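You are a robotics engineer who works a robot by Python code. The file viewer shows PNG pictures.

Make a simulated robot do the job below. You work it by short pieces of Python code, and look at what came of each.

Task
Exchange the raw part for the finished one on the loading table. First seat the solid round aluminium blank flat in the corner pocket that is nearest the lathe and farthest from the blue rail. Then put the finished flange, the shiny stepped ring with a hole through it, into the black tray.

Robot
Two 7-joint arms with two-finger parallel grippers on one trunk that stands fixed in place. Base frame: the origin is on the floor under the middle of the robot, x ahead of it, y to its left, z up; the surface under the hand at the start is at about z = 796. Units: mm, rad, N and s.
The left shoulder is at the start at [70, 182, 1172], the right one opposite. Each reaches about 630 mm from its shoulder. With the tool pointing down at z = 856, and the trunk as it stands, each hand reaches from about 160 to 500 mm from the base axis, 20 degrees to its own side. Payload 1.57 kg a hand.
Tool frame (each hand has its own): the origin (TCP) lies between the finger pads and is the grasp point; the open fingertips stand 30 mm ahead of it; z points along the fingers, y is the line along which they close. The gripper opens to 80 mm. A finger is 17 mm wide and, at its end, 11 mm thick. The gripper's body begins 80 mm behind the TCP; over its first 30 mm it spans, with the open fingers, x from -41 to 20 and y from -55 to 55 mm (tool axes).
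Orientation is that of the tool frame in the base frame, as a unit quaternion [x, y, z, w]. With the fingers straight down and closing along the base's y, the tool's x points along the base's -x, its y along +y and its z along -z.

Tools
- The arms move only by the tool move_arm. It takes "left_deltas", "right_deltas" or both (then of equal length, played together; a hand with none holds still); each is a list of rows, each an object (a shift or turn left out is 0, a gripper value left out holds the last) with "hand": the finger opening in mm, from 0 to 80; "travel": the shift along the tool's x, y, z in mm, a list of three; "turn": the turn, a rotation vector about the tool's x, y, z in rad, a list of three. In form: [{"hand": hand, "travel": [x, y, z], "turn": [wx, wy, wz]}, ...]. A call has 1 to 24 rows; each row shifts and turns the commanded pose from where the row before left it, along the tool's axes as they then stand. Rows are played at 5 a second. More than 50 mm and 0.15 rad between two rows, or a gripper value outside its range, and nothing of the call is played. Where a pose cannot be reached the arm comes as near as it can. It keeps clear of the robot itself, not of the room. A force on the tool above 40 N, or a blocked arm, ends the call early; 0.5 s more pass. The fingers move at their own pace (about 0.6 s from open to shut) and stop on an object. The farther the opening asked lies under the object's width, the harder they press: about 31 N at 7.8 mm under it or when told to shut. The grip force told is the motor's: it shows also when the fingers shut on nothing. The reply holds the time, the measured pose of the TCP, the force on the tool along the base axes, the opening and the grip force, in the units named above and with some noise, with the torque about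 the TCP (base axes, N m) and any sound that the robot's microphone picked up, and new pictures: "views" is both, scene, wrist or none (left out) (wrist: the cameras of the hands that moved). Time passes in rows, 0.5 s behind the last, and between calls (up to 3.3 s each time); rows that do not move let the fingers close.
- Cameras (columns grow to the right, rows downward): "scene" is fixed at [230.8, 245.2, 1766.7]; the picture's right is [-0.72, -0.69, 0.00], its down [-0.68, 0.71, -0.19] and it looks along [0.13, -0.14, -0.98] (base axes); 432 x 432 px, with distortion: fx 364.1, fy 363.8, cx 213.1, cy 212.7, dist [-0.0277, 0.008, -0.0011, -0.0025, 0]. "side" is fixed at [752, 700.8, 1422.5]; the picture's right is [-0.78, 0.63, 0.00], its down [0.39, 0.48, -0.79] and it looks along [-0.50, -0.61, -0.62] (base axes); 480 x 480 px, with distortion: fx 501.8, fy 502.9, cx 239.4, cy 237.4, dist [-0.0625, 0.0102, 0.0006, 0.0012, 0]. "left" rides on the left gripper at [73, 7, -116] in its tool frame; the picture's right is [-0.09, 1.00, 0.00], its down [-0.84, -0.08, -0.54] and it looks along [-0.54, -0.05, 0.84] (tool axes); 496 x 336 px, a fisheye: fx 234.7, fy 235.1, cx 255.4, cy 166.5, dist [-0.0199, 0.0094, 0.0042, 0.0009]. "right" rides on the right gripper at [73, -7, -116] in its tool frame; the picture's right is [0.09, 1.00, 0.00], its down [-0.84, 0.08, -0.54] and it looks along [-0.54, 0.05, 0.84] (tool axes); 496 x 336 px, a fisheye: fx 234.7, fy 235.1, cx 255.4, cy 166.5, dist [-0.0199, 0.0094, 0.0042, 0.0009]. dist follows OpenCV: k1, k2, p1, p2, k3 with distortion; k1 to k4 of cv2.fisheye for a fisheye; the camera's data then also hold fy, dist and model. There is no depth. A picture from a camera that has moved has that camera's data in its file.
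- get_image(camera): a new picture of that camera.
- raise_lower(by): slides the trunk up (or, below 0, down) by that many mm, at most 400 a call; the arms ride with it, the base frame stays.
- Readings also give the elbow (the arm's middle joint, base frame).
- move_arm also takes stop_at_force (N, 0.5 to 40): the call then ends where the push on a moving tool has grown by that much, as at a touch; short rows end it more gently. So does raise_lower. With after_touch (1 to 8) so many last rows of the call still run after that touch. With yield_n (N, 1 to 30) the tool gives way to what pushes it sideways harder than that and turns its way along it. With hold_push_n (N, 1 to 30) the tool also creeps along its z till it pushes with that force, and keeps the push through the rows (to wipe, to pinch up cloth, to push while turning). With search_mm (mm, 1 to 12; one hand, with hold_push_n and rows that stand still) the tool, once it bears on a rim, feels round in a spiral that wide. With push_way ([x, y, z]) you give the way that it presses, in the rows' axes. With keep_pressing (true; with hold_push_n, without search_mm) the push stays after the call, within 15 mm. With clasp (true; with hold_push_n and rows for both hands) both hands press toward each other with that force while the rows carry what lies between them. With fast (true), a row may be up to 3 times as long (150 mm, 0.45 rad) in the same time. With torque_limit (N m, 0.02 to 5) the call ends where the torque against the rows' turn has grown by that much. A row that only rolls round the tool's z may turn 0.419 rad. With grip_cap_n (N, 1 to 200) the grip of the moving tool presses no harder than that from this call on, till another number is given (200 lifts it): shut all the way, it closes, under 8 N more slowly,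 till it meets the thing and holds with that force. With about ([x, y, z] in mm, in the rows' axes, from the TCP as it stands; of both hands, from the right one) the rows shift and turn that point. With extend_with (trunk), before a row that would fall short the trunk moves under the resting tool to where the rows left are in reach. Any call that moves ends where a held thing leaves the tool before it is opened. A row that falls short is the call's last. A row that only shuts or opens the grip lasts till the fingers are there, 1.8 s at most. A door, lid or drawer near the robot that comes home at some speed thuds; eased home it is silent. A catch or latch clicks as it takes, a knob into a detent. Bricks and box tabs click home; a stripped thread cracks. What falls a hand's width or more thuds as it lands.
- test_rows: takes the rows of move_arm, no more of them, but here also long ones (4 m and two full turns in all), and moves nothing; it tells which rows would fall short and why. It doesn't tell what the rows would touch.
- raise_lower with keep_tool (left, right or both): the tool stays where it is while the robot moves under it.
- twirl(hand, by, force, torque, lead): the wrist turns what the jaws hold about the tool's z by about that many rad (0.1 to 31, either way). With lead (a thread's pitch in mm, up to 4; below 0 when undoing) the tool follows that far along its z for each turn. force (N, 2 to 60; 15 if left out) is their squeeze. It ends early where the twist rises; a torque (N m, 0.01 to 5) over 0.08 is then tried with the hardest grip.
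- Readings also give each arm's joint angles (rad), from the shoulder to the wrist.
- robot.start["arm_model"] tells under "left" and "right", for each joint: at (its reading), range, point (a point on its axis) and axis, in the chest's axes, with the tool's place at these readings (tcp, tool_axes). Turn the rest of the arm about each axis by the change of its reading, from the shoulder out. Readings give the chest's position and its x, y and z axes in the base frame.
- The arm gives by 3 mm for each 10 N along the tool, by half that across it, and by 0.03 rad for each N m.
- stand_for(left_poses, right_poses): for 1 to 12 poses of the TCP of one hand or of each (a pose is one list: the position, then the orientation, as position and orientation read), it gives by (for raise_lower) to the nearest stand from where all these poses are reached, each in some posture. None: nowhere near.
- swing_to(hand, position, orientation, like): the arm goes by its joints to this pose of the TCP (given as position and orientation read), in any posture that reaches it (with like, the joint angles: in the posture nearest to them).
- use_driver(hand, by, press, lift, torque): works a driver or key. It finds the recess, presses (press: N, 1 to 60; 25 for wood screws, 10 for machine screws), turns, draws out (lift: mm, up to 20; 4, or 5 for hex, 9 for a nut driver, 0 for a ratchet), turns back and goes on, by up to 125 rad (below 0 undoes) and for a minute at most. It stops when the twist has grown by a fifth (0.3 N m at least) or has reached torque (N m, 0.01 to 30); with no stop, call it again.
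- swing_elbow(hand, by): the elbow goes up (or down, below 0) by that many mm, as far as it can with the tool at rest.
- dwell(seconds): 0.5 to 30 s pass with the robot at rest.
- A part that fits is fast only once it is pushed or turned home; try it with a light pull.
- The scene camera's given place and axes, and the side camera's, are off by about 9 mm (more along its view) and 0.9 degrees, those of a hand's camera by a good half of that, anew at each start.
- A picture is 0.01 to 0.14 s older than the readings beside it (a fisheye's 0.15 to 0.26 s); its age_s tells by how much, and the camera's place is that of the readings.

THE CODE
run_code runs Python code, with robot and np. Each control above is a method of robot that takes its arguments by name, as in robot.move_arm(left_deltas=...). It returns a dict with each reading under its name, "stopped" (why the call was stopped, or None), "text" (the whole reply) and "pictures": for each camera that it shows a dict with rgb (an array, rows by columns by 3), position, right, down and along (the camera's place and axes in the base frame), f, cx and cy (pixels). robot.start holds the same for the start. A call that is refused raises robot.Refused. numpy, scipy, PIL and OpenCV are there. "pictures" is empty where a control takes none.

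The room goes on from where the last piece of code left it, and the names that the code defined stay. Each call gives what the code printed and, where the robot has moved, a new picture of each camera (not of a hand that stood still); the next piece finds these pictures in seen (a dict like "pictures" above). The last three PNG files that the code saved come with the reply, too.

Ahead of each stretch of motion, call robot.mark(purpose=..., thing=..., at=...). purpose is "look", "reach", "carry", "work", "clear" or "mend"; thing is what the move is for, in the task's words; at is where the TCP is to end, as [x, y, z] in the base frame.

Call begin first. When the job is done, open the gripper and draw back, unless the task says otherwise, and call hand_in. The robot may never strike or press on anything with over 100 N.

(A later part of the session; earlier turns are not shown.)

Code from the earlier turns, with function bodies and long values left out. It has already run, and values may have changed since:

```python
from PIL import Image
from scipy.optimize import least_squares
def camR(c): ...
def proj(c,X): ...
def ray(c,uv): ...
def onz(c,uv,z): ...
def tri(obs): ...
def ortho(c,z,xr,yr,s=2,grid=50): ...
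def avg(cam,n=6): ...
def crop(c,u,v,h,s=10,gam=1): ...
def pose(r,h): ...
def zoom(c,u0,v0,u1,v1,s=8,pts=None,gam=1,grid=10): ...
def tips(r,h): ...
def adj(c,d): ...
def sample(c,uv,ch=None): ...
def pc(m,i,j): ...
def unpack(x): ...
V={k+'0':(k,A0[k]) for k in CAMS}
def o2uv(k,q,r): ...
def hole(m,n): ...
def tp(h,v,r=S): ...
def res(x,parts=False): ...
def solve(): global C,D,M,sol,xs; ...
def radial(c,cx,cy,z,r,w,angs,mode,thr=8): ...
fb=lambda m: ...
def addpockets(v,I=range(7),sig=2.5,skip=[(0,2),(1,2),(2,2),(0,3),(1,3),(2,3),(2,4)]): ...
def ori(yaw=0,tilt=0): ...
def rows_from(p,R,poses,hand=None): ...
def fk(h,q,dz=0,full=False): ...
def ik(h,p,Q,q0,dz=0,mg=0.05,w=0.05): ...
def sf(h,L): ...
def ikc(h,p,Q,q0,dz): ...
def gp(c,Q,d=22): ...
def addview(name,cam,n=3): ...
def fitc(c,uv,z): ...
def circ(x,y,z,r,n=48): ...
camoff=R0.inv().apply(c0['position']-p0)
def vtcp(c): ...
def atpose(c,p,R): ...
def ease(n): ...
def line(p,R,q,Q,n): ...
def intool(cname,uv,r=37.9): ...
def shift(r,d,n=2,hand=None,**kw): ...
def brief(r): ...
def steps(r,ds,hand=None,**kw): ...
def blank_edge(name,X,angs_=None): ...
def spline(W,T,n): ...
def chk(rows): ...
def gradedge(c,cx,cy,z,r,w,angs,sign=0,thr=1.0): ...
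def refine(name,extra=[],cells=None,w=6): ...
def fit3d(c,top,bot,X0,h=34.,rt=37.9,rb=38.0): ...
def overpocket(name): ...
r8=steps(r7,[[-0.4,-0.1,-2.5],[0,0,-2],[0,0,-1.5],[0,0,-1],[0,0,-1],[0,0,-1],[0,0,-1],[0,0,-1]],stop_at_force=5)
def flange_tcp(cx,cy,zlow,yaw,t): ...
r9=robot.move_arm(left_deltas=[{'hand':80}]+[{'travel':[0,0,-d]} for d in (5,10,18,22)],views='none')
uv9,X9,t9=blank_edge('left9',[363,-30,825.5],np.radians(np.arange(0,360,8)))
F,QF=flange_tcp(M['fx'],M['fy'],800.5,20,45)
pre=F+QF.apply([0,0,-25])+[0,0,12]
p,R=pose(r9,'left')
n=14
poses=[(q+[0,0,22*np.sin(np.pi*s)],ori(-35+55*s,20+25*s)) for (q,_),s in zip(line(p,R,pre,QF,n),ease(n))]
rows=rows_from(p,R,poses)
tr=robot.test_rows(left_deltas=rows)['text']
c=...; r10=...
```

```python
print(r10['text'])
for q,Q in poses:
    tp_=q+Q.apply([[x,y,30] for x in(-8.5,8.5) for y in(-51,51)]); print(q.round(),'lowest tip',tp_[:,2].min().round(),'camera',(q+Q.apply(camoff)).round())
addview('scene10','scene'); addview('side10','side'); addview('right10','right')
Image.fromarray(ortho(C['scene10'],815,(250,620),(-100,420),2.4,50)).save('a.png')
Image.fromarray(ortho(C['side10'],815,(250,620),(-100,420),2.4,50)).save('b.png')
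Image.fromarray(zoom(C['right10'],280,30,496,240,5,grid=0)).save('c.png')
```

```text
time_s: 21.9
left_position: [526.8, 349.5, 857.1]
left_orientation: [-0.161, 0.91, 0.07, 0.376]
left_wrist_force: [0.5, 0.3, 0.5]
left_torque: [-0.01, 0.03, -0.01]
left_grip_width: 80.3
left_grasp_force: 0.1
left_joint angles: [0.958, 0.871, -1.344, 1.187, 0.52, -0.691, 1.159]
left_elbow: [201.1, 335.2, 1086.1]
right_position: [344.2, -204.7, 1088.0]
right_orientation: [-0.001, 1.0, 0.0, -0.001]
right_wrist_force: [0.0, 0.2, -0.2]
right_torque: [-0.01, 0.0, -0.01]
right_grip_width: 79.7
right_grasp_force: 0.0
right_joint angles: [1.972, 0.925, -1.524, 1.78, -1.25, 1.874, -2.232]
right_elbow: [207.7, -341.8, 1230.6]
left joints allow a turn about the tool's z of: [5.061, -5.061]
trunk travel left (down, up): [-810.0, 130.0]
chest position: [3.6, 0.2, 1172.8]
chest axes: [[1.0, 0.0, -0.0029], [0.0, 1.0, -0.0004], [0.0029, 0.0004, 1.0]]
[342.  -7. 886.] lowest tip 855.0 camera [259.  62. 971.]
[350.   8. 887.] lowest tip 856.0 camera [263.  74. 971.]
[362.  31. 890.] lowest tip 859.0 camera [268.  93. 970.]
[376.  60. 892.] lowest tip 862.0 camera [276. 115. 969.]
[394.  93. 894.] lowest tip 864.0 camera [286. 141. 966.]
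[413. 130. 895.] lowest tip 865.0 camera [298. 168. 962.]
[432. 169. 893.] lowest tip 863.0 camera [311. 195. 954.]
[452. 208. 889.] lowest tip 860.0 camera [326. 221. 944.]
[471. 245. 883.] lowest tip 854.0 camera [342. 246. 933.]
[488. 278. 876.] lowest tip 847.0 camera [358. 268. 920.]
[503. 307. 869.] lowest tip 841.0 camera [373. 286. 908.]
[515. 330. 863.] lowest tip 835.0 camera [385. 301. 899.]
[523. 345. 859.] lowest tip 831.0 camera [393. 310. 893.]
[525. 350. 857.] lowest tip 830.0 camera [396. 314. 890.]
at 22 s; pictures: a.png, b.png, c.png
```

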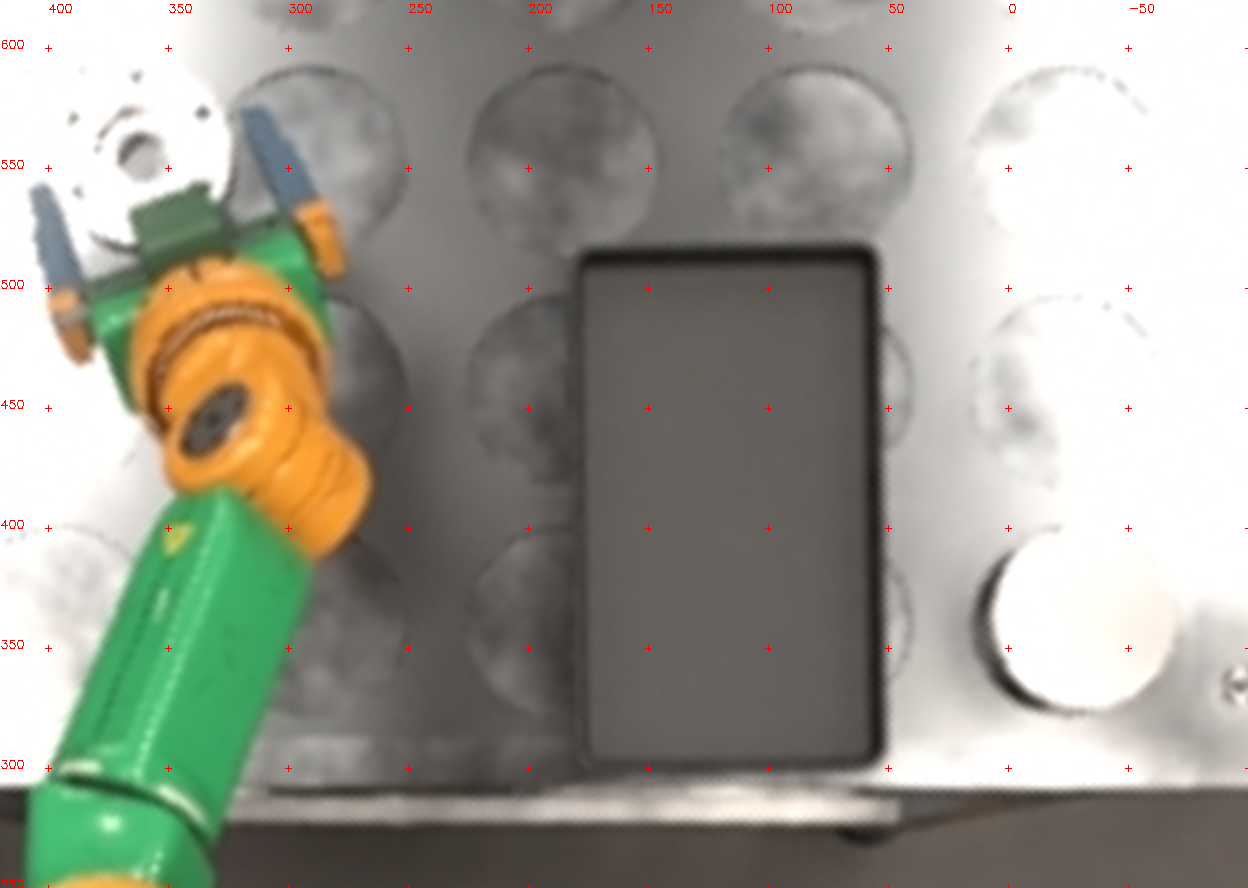

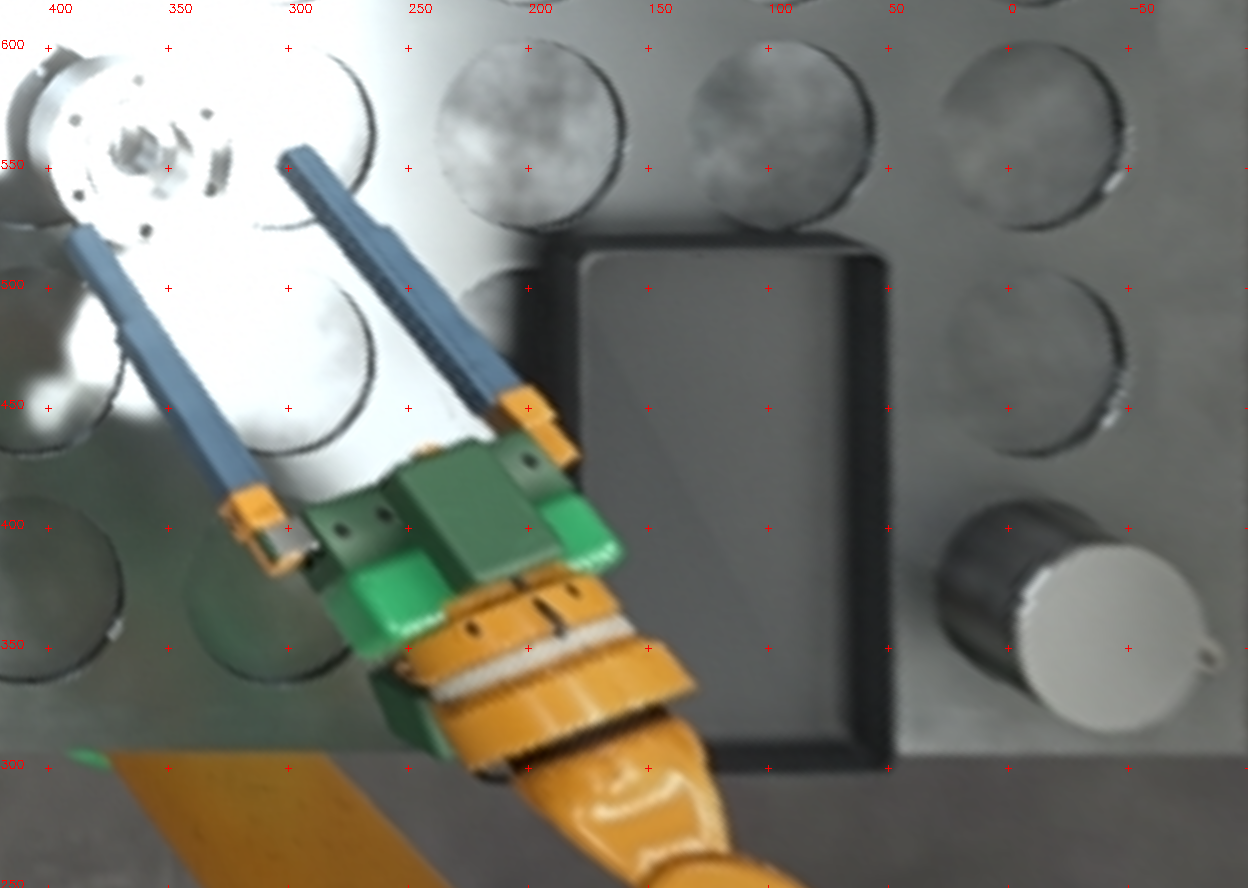

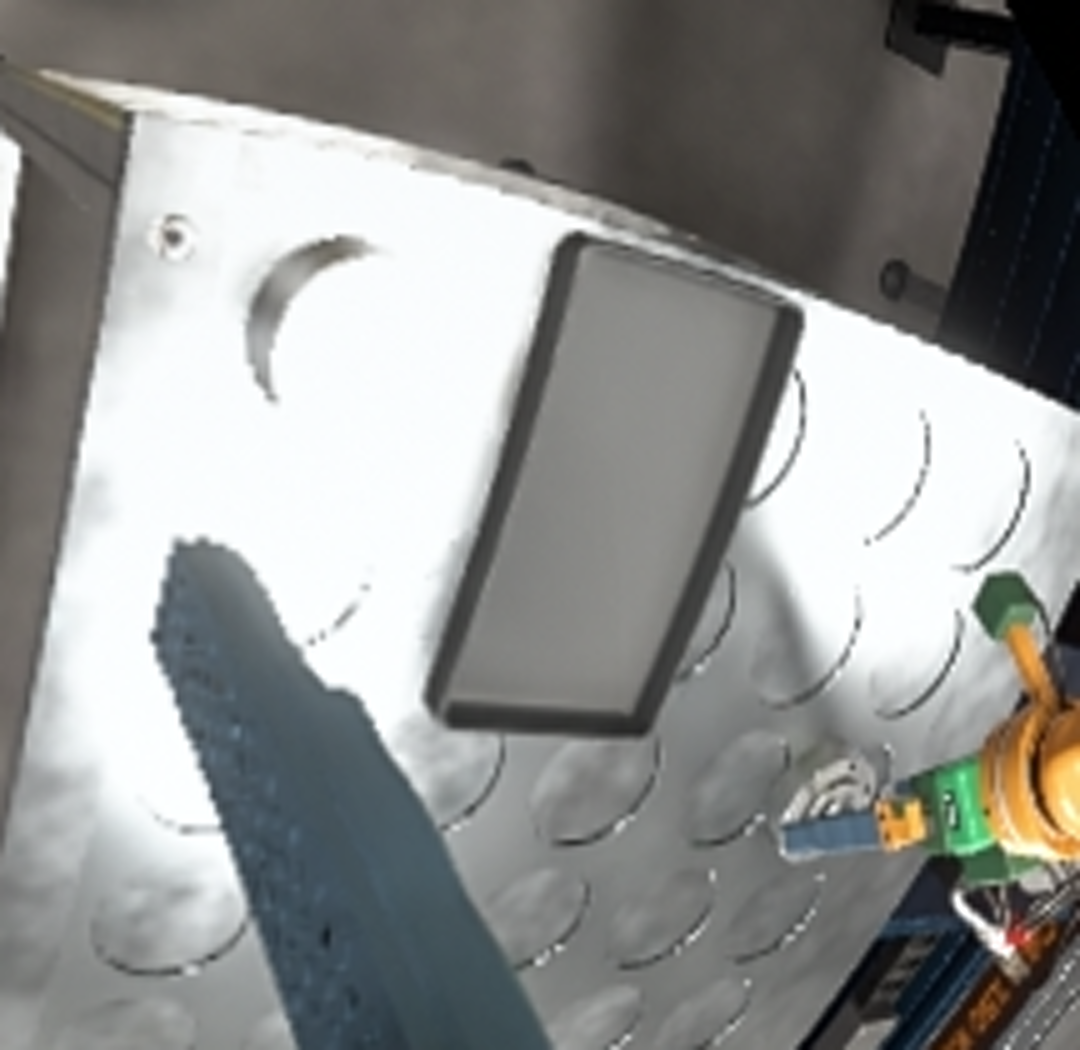

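```python
def blob(c,u,v,w=6,h=3):
    g=c['rgbf'].mean(2)
    for _ in range(3):
        iu,iv=int(round(u)),int(round(v)); s=g[iv-h:iv+h+1,iu-w:iu+w+1]; th=(s.min()+np.median(s))/2; m=np.clip(th-s,0,None)
        yy,xx=np.mgrid[iv-h:iv+h+1,iu-w:iu+w+1]; u,v=(m*xx).sum()/m.sum(),(m*yy).sum()/m.sum()
    return np.array([u,v])
def flangeview(name,guess=None,cells=[(1,3),(1,4),(2,3),(2,2),(3,3),(3,4),(3,2),(1,2)]):
    c0=adj(V[name][1],D['left']); idx=[2,3,4,5]
    if guess is None: guess=proj(C[name],np.array([hole(M,n) for n in idx]))
    hu=np.array([blob(c0,*g) for g in guess]); d=np.zeros(6); obs=[]
    def f(d):
        c=adj(c0,d); R=[d[:3]/3,d[3:]/0.008,((proj(c,np.array([hole(M,n) for n in idx]))-hu)/.7).ravel()]
        for (a,b,z,r),uv in obs: X=onz(c,uv,z); R.append((np.hypot(X[:,0]-a,X[:,1]-b)-r)/(np.linalg.norm(X-c['position'],axis=1)/130)**2)
        return np.concatenate(R)
    for it in range(3):
        s=least_squares(f,d,loss='soft_l1',f_scale=.7); d=s.x
        obs=[((*pc(M,i,j),M['zt']-1.3,M['pr']),radial(adj(c0,d),*pc(M,i,j),M['zt']-1.3,M['pr'],7,np.radians(np.arange(-60,100,6)),'ridge',15)) for i,j in cells]; obs=[o for o in obs if len(o[1])>3]
    C[name]=adj(c0,d); pv,Rv=vtcp(C[name]); print('d',d[:3].round(2),np.degrees(d[3:]).round(2),len(s.fun),s.fun[6:14].round(1)); print('tcp',pv,(Rv*QF.inv()).as_rotvec())
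    s=least_squares(lambda x:(proj(C[name],np.array([hole(dict(M,fx=x[0],fy=x[1],fz=x[2],fa=x[3]),n) for n in idx]))-hu).ravel(),[M['fx'],M['fy'],M['fz'],M['fa']])
    X=s.x[:3]; print('flange',X,'in tool',Rv.inv().apply(X-pv),'low corner',pv+Rv.apply([8.5,0,30])); return X,hu,d
g=np.array([(929,581),(724,497),(423,560),(396,678)]); g=(g+.5)/7-.5+[160,30]
XF,hu,d10=flangeview('left10',g)
e=radial(C['left10'],*XF,37.5,3,np.radians(np.arange(110,300,6)),'fall',25); print(len(e),fitc(C['left10'],e,XF[2]))
pts=np.vstack([circ(*XF,37.3,36),circ(*XF[:2],797,37.3,36)]+[circ(*pc(M,i,j),M['zt'],M['pr'],30) for i in range(1,4) for j in range(3,5)])
Image.fromarray(zoom(C['left10'],160,30,350,180,7,np.vstack([proj(C['left10'],pts),hu]),grid=0)).save('a.png')
```

```text
d [ 1.37 -1.88 -5.15] [ 0.26 -0.02  0.09] 152 [-0.1  0.1  0.3 -0.2  0.1 -0.2  0.3 -0.4]
tcp [523.17835111 348.27956846 856.79302883] [ 0.00489711 -0.00145384  0.0064671 ]
flange [555.7077782  361.36509923 816.69215426] in tool [ 3.73628459  0.77957997 53.1310391 ] low corner [537.46949458 353.70483997 829.61620695]
24 (array([555.17474972, 361.17007324,  37.54128779]), np.float64(0.8282378391431591))
at 22 s; pictures: a.png
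```

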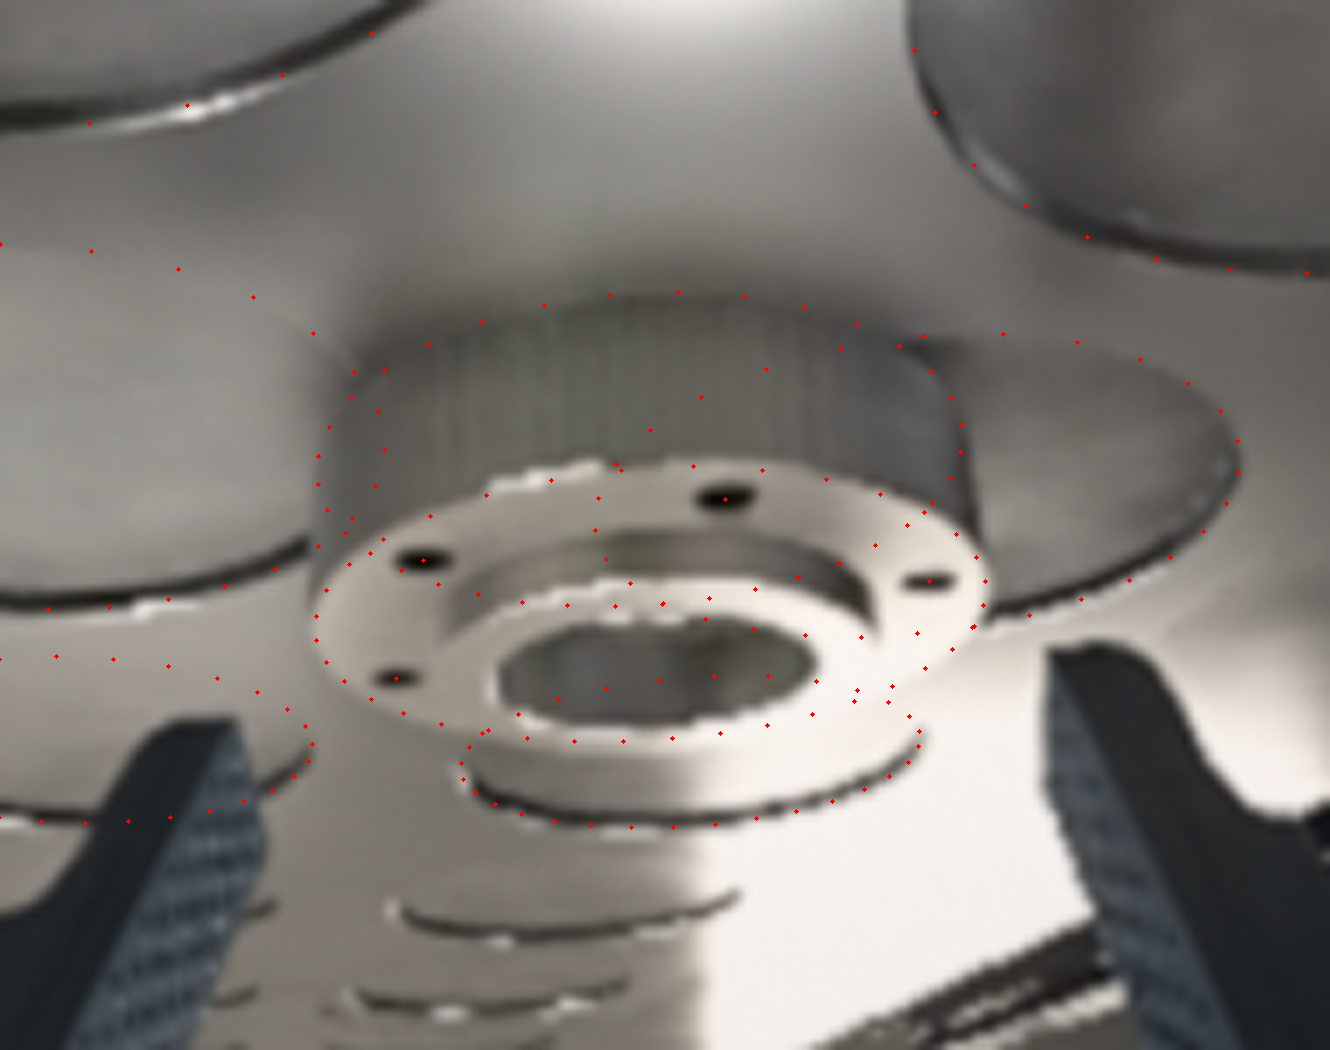

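```python
pv,Rv=vtcp(C['left10']); dd=np.r_[XF[:2],801.2]-(pv+Rv.apply([8.5,0,30]))
fw=np.array([np.cos(np.radians(20)),np.sin(np.radians(20)),0]); lat=np.array([-fw[1],fw[0],0])
ds=[fw*(dd@fw)*a+lat*(dd@lat)*b+np.array([0,0,dd[2]*z]) for a,b,z in zip([.04,.06,.1,.15,.22,.25,.18],[.6,.4,0,0,0,0,0],[.17,.18,.18,.17,.15,.1,.05])]
r11=steps(r10,ds,stop_at_force=6); brief(r11)
c=addview('left11','left'); C['left11']=adj(C['left11'],d10)
XF,hu,d11=flangeview('left11')
pts=np.vstack([circ(*XF,37.5,36)]+[circ(*pc(M,i,j),M['zt'],M['pr'],30) for i in range(1,4) for j in range(3,5)])
Image.fromarray(zoom(C['left11'],160,70,350,200,7,np.vstack([proj(C['left11'],pts),hu]),grid=0)).save('a.png')
```

```text
None {'position': [544.9, 358.4, 830.9], 'orientation': [-0.161, 0.91, 0.07, 0.376], 'wrist_force': [-0.6, 0.5, -0.1], 'torque': [-0.06, 0.02, -0.02], 'grip_width': 80.3, 'grasp_force': 0.1, 'joint angles': [0.963, 0.695, -1.365, 0.812, 0.623, -0.504, 1.012]} []
d [-3.24 -0.26 -5.54] [-0.25 -0.42  0.15] 91 [20.4 -0.6 -0.1 -0.9 -0.  -1.1 -0.7 -0.5]
tcp [540.79280688 354.86618746 829.42602206] [0.00400179 0.00854129 0.01302942]
flange [578.59715633 364.35489984 808.93064147] in tool [-13.18102074  -4.65503747  41.75950723] low corner [554.776147   360.35916428 802.10307558]
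at 24 s; pictures: scene, left, side, a.png
```

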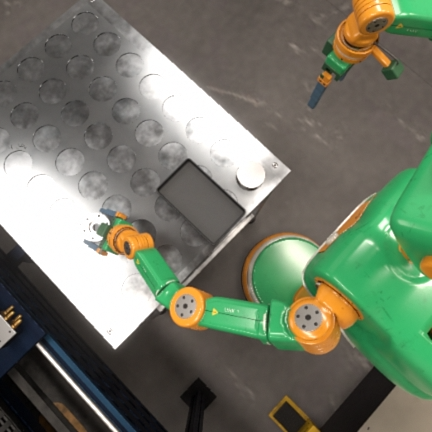

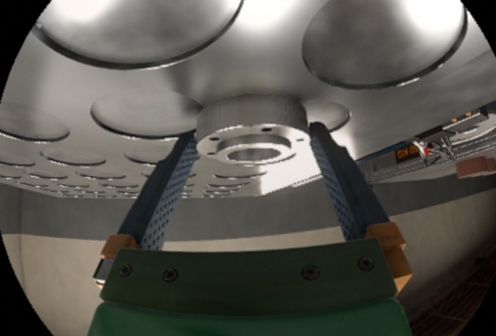

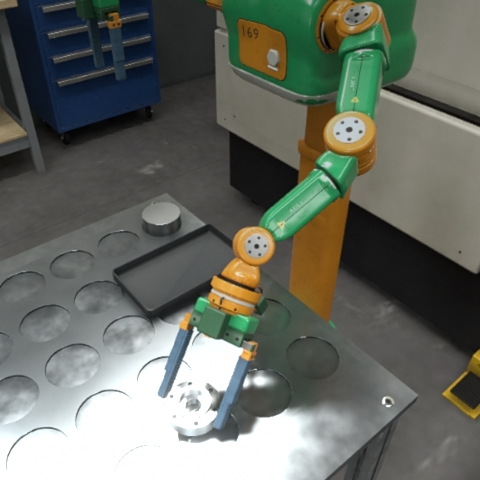

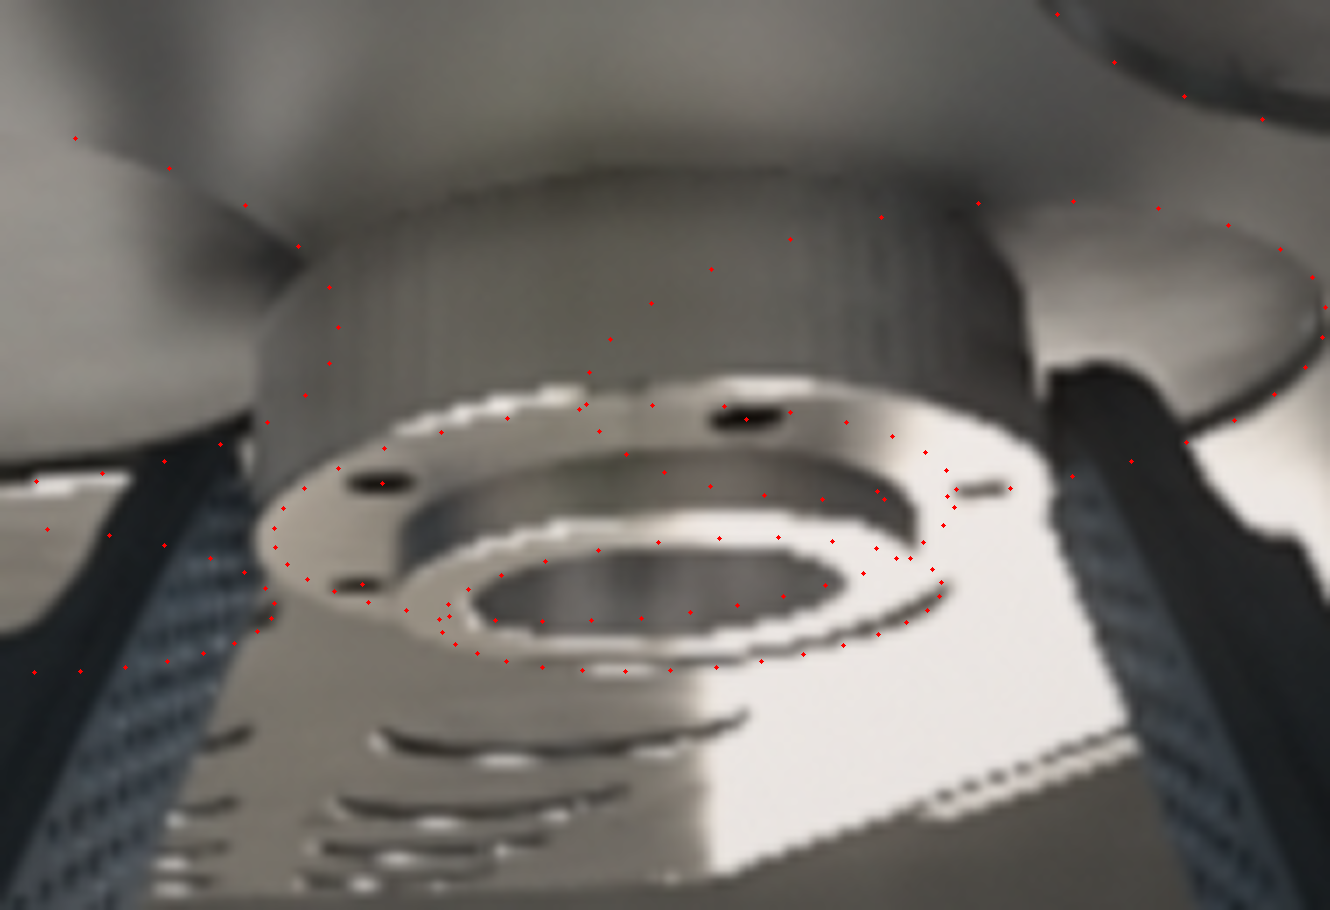

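```python
g=np.array([(982,489),(746,418),(382,483),(358,585)]); g=(g+.5)/7-.5+[160,70]
blob.__defaults__=(5,2)
XF,hu,d11=flangeview('left11',g); pv,Rv=vtcp(C['left11']); off=XF-(pv+Rv.apply([8.5,0,30])); print(off@fw,off@lat,off[2])
if abs(off@fw)<4 and abs(off@lat)<3:
    r12=robot.move_arm(left_deltas=[{'hand':60}],views='none'); brief(r12)
    c=addview('left12','left'); Image.fromarray(zoom(c,160,70,350,200,7,hu,grid=0)).save('a.png')
```

```text
d [-3.41 -0.53 -4.86] [-0.18 -0.39  0.15] 91 [-0.3 -0.3  0.3 -0.8  0.3 -1.1 -0.  -0.4]
tcp [541.4758706  354.83304974 829.15326507] [0.00411923 0.00748014 0.01242109]
flange [555.85292208 361.47003434 816.80227912] in tool [-2.5414811   1.04380828 19.89340006] low corner [555.49149598 360.32079896 801.84581455]
0.7326910897715783 0.9563129971860638 14.956464567253647
None {'position': [544.9, 357.9, 831.0], 'orientation': [-0.163, 0.909, 0.069, 0.377], 'wrist_force': [0.3, -0.3, -0.4], 'torque': [0.01, -0.07, -0.02], 'grip_width': 75.1, 'grasp_force': 31.1, 'joint angles': [0.962, 0.7, -1.363, 0.819, 0.621, -0.501, 1.016]} ['left_mean force: [0.25, -0.18, -0.05]', 'right_mean force: [0.25, 0.15, -0.39]']
at 25 s; pictures: scene, left, side, a.png
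```

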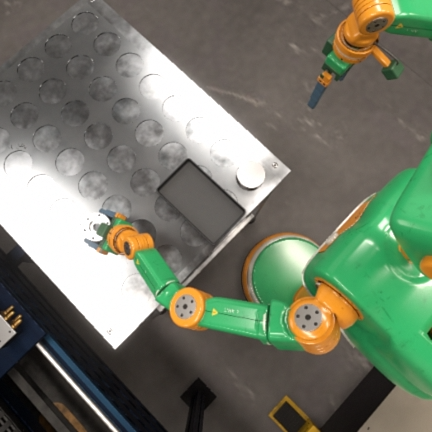

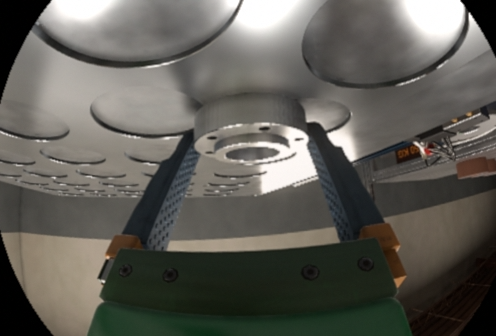

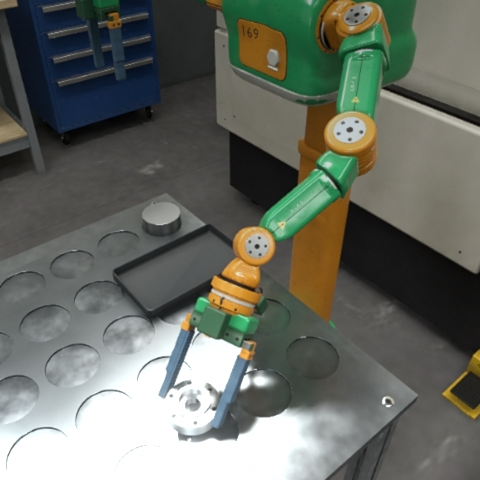

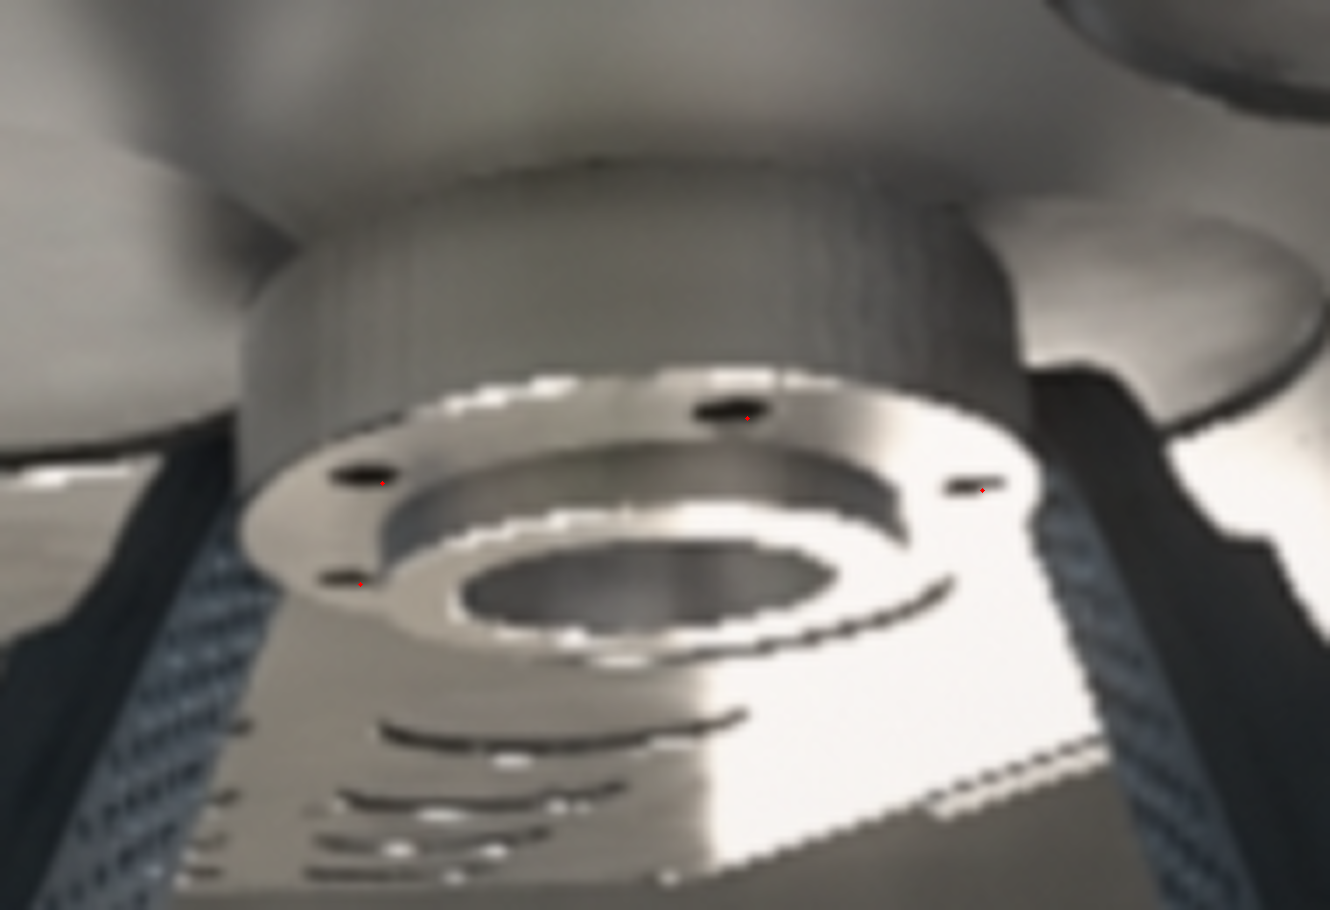

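```python
tF=np.array([-2.0,0,20.2]); p,R=pose(r12,'left'); p=p-[2,1.5,1.5]; R=QF; b0=p+R.apply(tF)
W=spline([[*b0,20],[b0[0]-1,b0[1],b0[2]+10,20],[b0[0]-8,b0[1]-14,b0[2]+34,19],[505,262,866,12],[452,145,863,3],[440,117,851,1]],[0,2,4.5,8.5,12.5,15],15)
poses=[(w[:3]-ori(w[3],45).apply(tF),ori(w[3],45)) for w in W]
rows=rows_from(p,R,poses); print(W.round(),chk(rows)); tr=robot.test_rows(left_deltas=rows_from(p,R,poses+[(poses[-1][0]-[0,0,35],poses[-1][1])]))['text']; print(tr)
if 'every row' in tr:
    robot.mark(purpose='carry',thing='finished flange',at=(poses[-1][0]-[0,0,31]).round().tolist())
    r13=robot.move_arm(left_deltas=rows,views='none'); brief(r13); print(poses[-1][0])
    c=addview('left13','left'); pv,Rv=vtcp(C['left13']); print(pv,pv+Rv.apply(tF))
    addview('side13','side')
    Image.fromarray(ortho(C['left13'],816,(300,560),(0,240),4,20)).save('a.png')
    Image.fromarray(zoom(c,160,70,350,200,7,hu,grid=0)).save('b.png')
```

```text
[[557. 362. 821.  20.]
 [557. 362. 827.  20.]
 [555. 359. 836.  20.]
 [552. 352. 847.  19.]
 [547. 342. 853.  19.]
 [537. 324. 859.  17.]
 [525. 301. 863.  15.]
 [511. 275. 866.  13.]
 [498. 248. 866.  11.]
 [484. 216. 866.   8.]
 [468. 182. 865.   6.]
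 [456. 155. 864.   4.]
 [449. 137. 862.   2.]
 [443. 125. 857.   2.]
 [440. 117. 851.   1.]] (np.float64(36.11465230904736), np.float64(0.04496635142415582))
every row is in reach
None {'position': [425.8, 118.3, 864.7], 'orientation': [-0.009, 0.924, 0.006, 0.381], 'wrist_force': [0.7, 0.1, -1.8], 'torque': [-0.01, 0.03, 0.02], 'grip_width': 75.1, 'grasp_force': 30.7, 'joint angles': [0.822, 0.684, -1.464, 1.988, 0.105, -1.332, 1.471]} []
[424.3046203  116.72603613 863.86934342]
[425.83439997 118.26035091 863.36407224] [441.47233943 118.67252125 850.42865708]
at 28 s; pictures: scene, left, side, a.png, b.png
```

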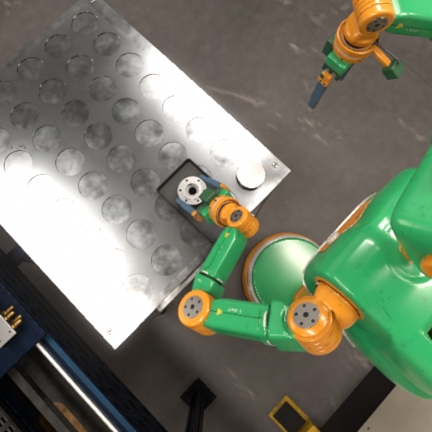

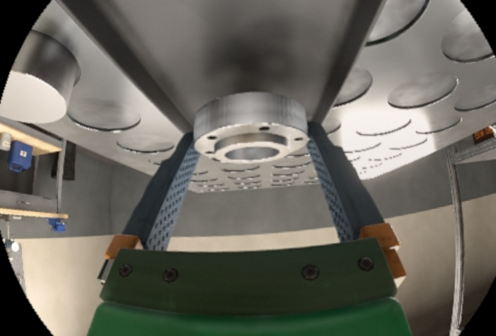

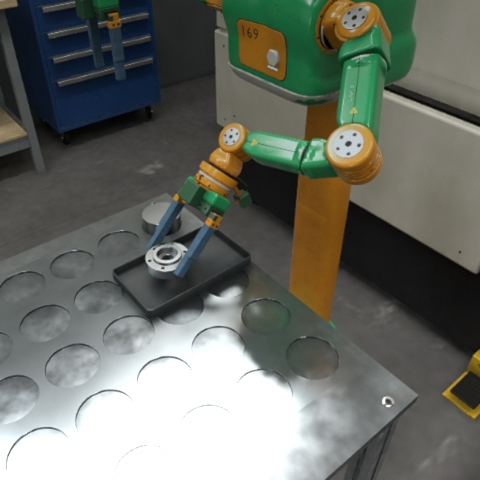

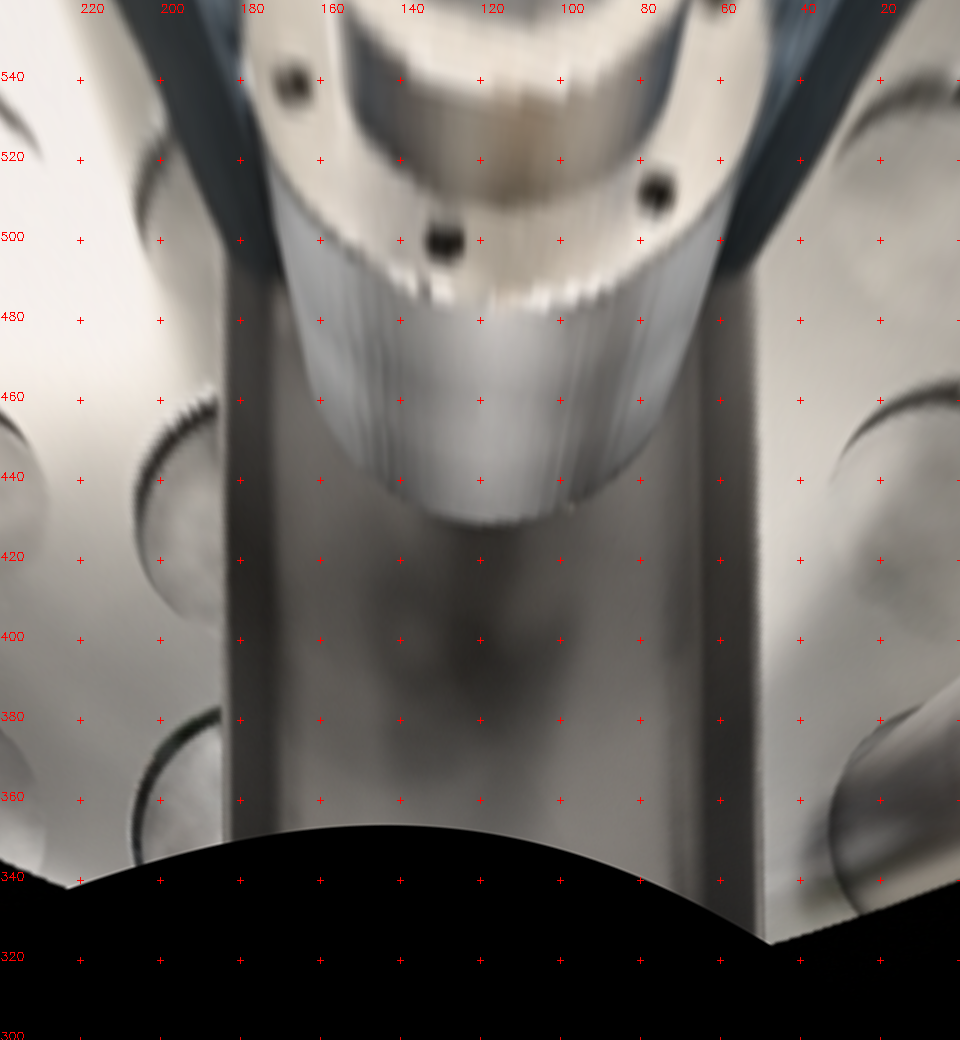

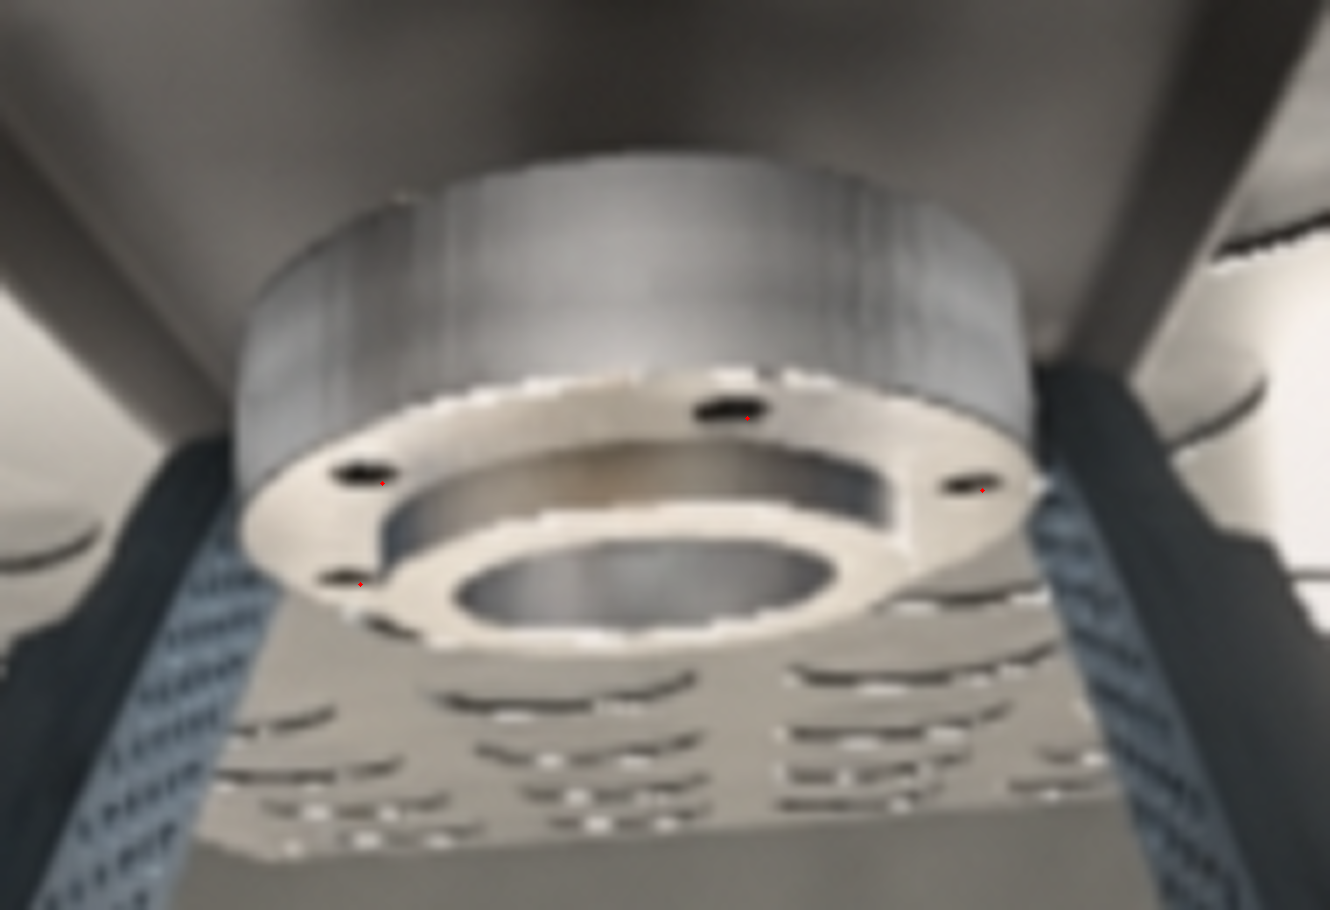

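```python
r14=steps(r13,[[0,-1,-5]]+[[0,0,-5]]*3+[[0,0,-3]]*2+[[0,0,-1.5]]*8,stop_at_force=4); brief(r14)
c=addview('left14','left'); pv,Rv=vtcp(C['left14']); print(pv,pv+Rv.apply(tF))
s=addview('side14','side'); Image.fromarray(zoom(s,100,170,270,325,7,grid=0,gam=.7)).save('a.png')
```

```text
stopped in row 11 (left hand): the force on the tool changed by as much as was asked; the commanded pose now lies on the row's line, as far along as the tool got {'position': [424.8, 116.1, 834.9], 'orientation': [-0.009, 0.924, 0.006, 0.382], 'wrist_force': [0.9, -0.2, 0.8], 'torque': [-0.04, -0.09, -0.06], 'grip_width': 75.1, 'grasp_force': 30.7, 'joint angles': [0.756, 0.641, -1.484, 1.866, 0.019, -1.243, 1.506]} []
[425.00149876 115.54234    834.22969137] [440.67410009 115.86245785 821.33368067]
at 31 s; pictures: scene, left, side, a.png
```

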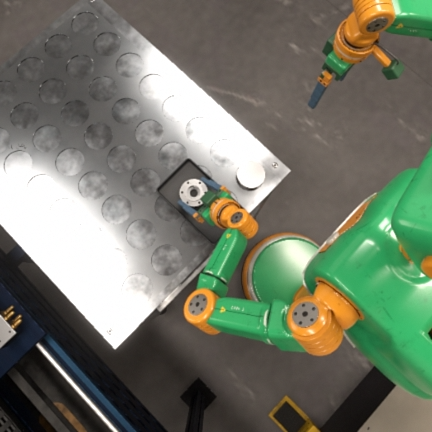

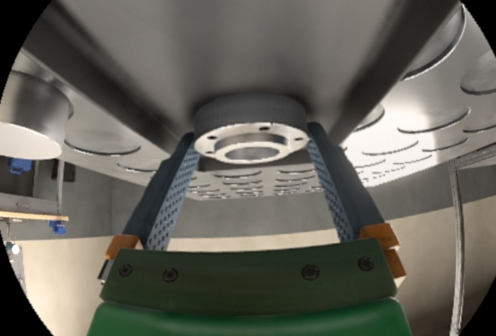

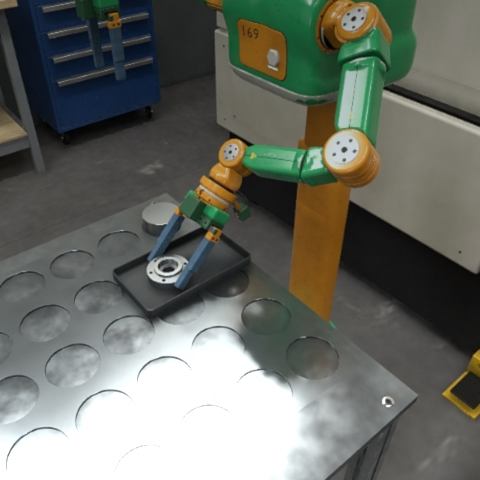

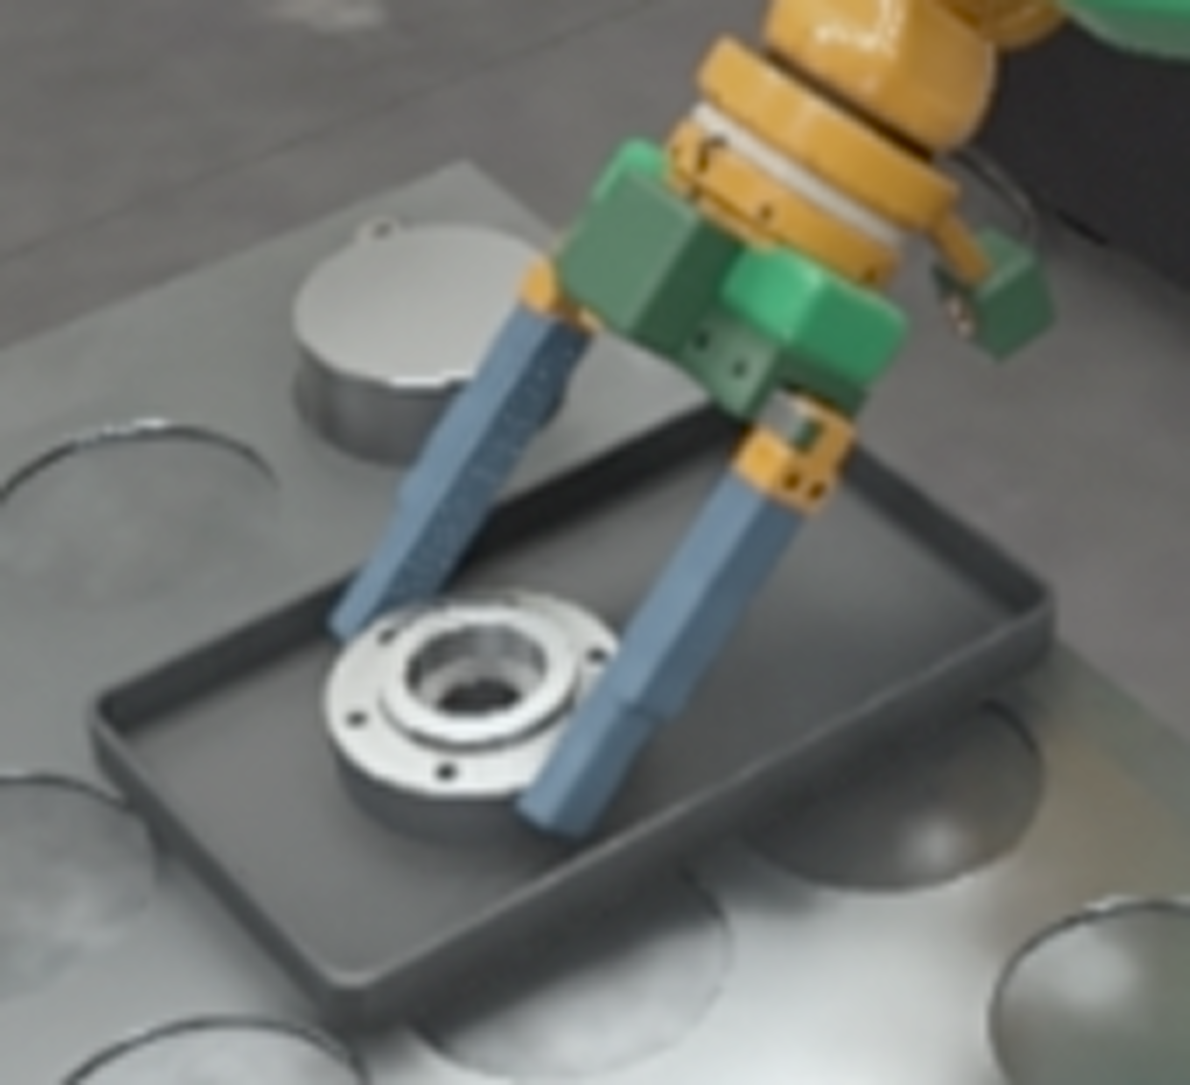

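```python
p,R=pose(r14,'left')
poses=[(p+np.array(d),ori(1,t)) for d,t in [([-3,0,4],45),([-9,0,14],45),([-16,0,32],43),([-22,0,58],39),([-26,0,88],34),([-29,0,114],30),([-30,0,130],28)]]
rows=[{'hand':80}]+rows_from(p,R,poses); tr=robot.test_rows(left_deltas=rows)['text']; print(tr)
if 'every row' in tr:
    robot.mark(purpose='clear',thing='finished flange',at=poses[-1][0].round().tolist())
    r15=robot.move_arm(left_deltas=rows,views='none'); brief(r15)
    s=addview('side15','side'); sc=addview('scene15','scene')
    pts=np.vstack([circ(*pc(M,0,0),826,38,20),circ(*pc(M,0,0),M['zt'],M['pr'],20)])
    Image.fromarray(zoom(s,100,170,270,325,7,proj(C['side15'],pts),grid=0,gam=.7)).save('a.png')
    Image.fromarray(ortho(C['scene15'],820,(250,620),(-120,300),2.6,50)).save('b.png')
```

```text
every row is in reach
None {'position': [394.7, 117.1, 962.1], 'orientation': [-0.008, 0.97, 0.001, 0.244], 'wrist_force': [-0.2, -0.5, -0.7], 'torque': [0.04, 0.01, 0.03], 'grip_width': 80.1, 'grasp_force': 0.1, 'joint angles': [1.108, 0.688, -1.173, 2.187, 0.833, -1.733, 1.302]} []
at 34 s; pictures: scene, left, side, a.png, b.png
```

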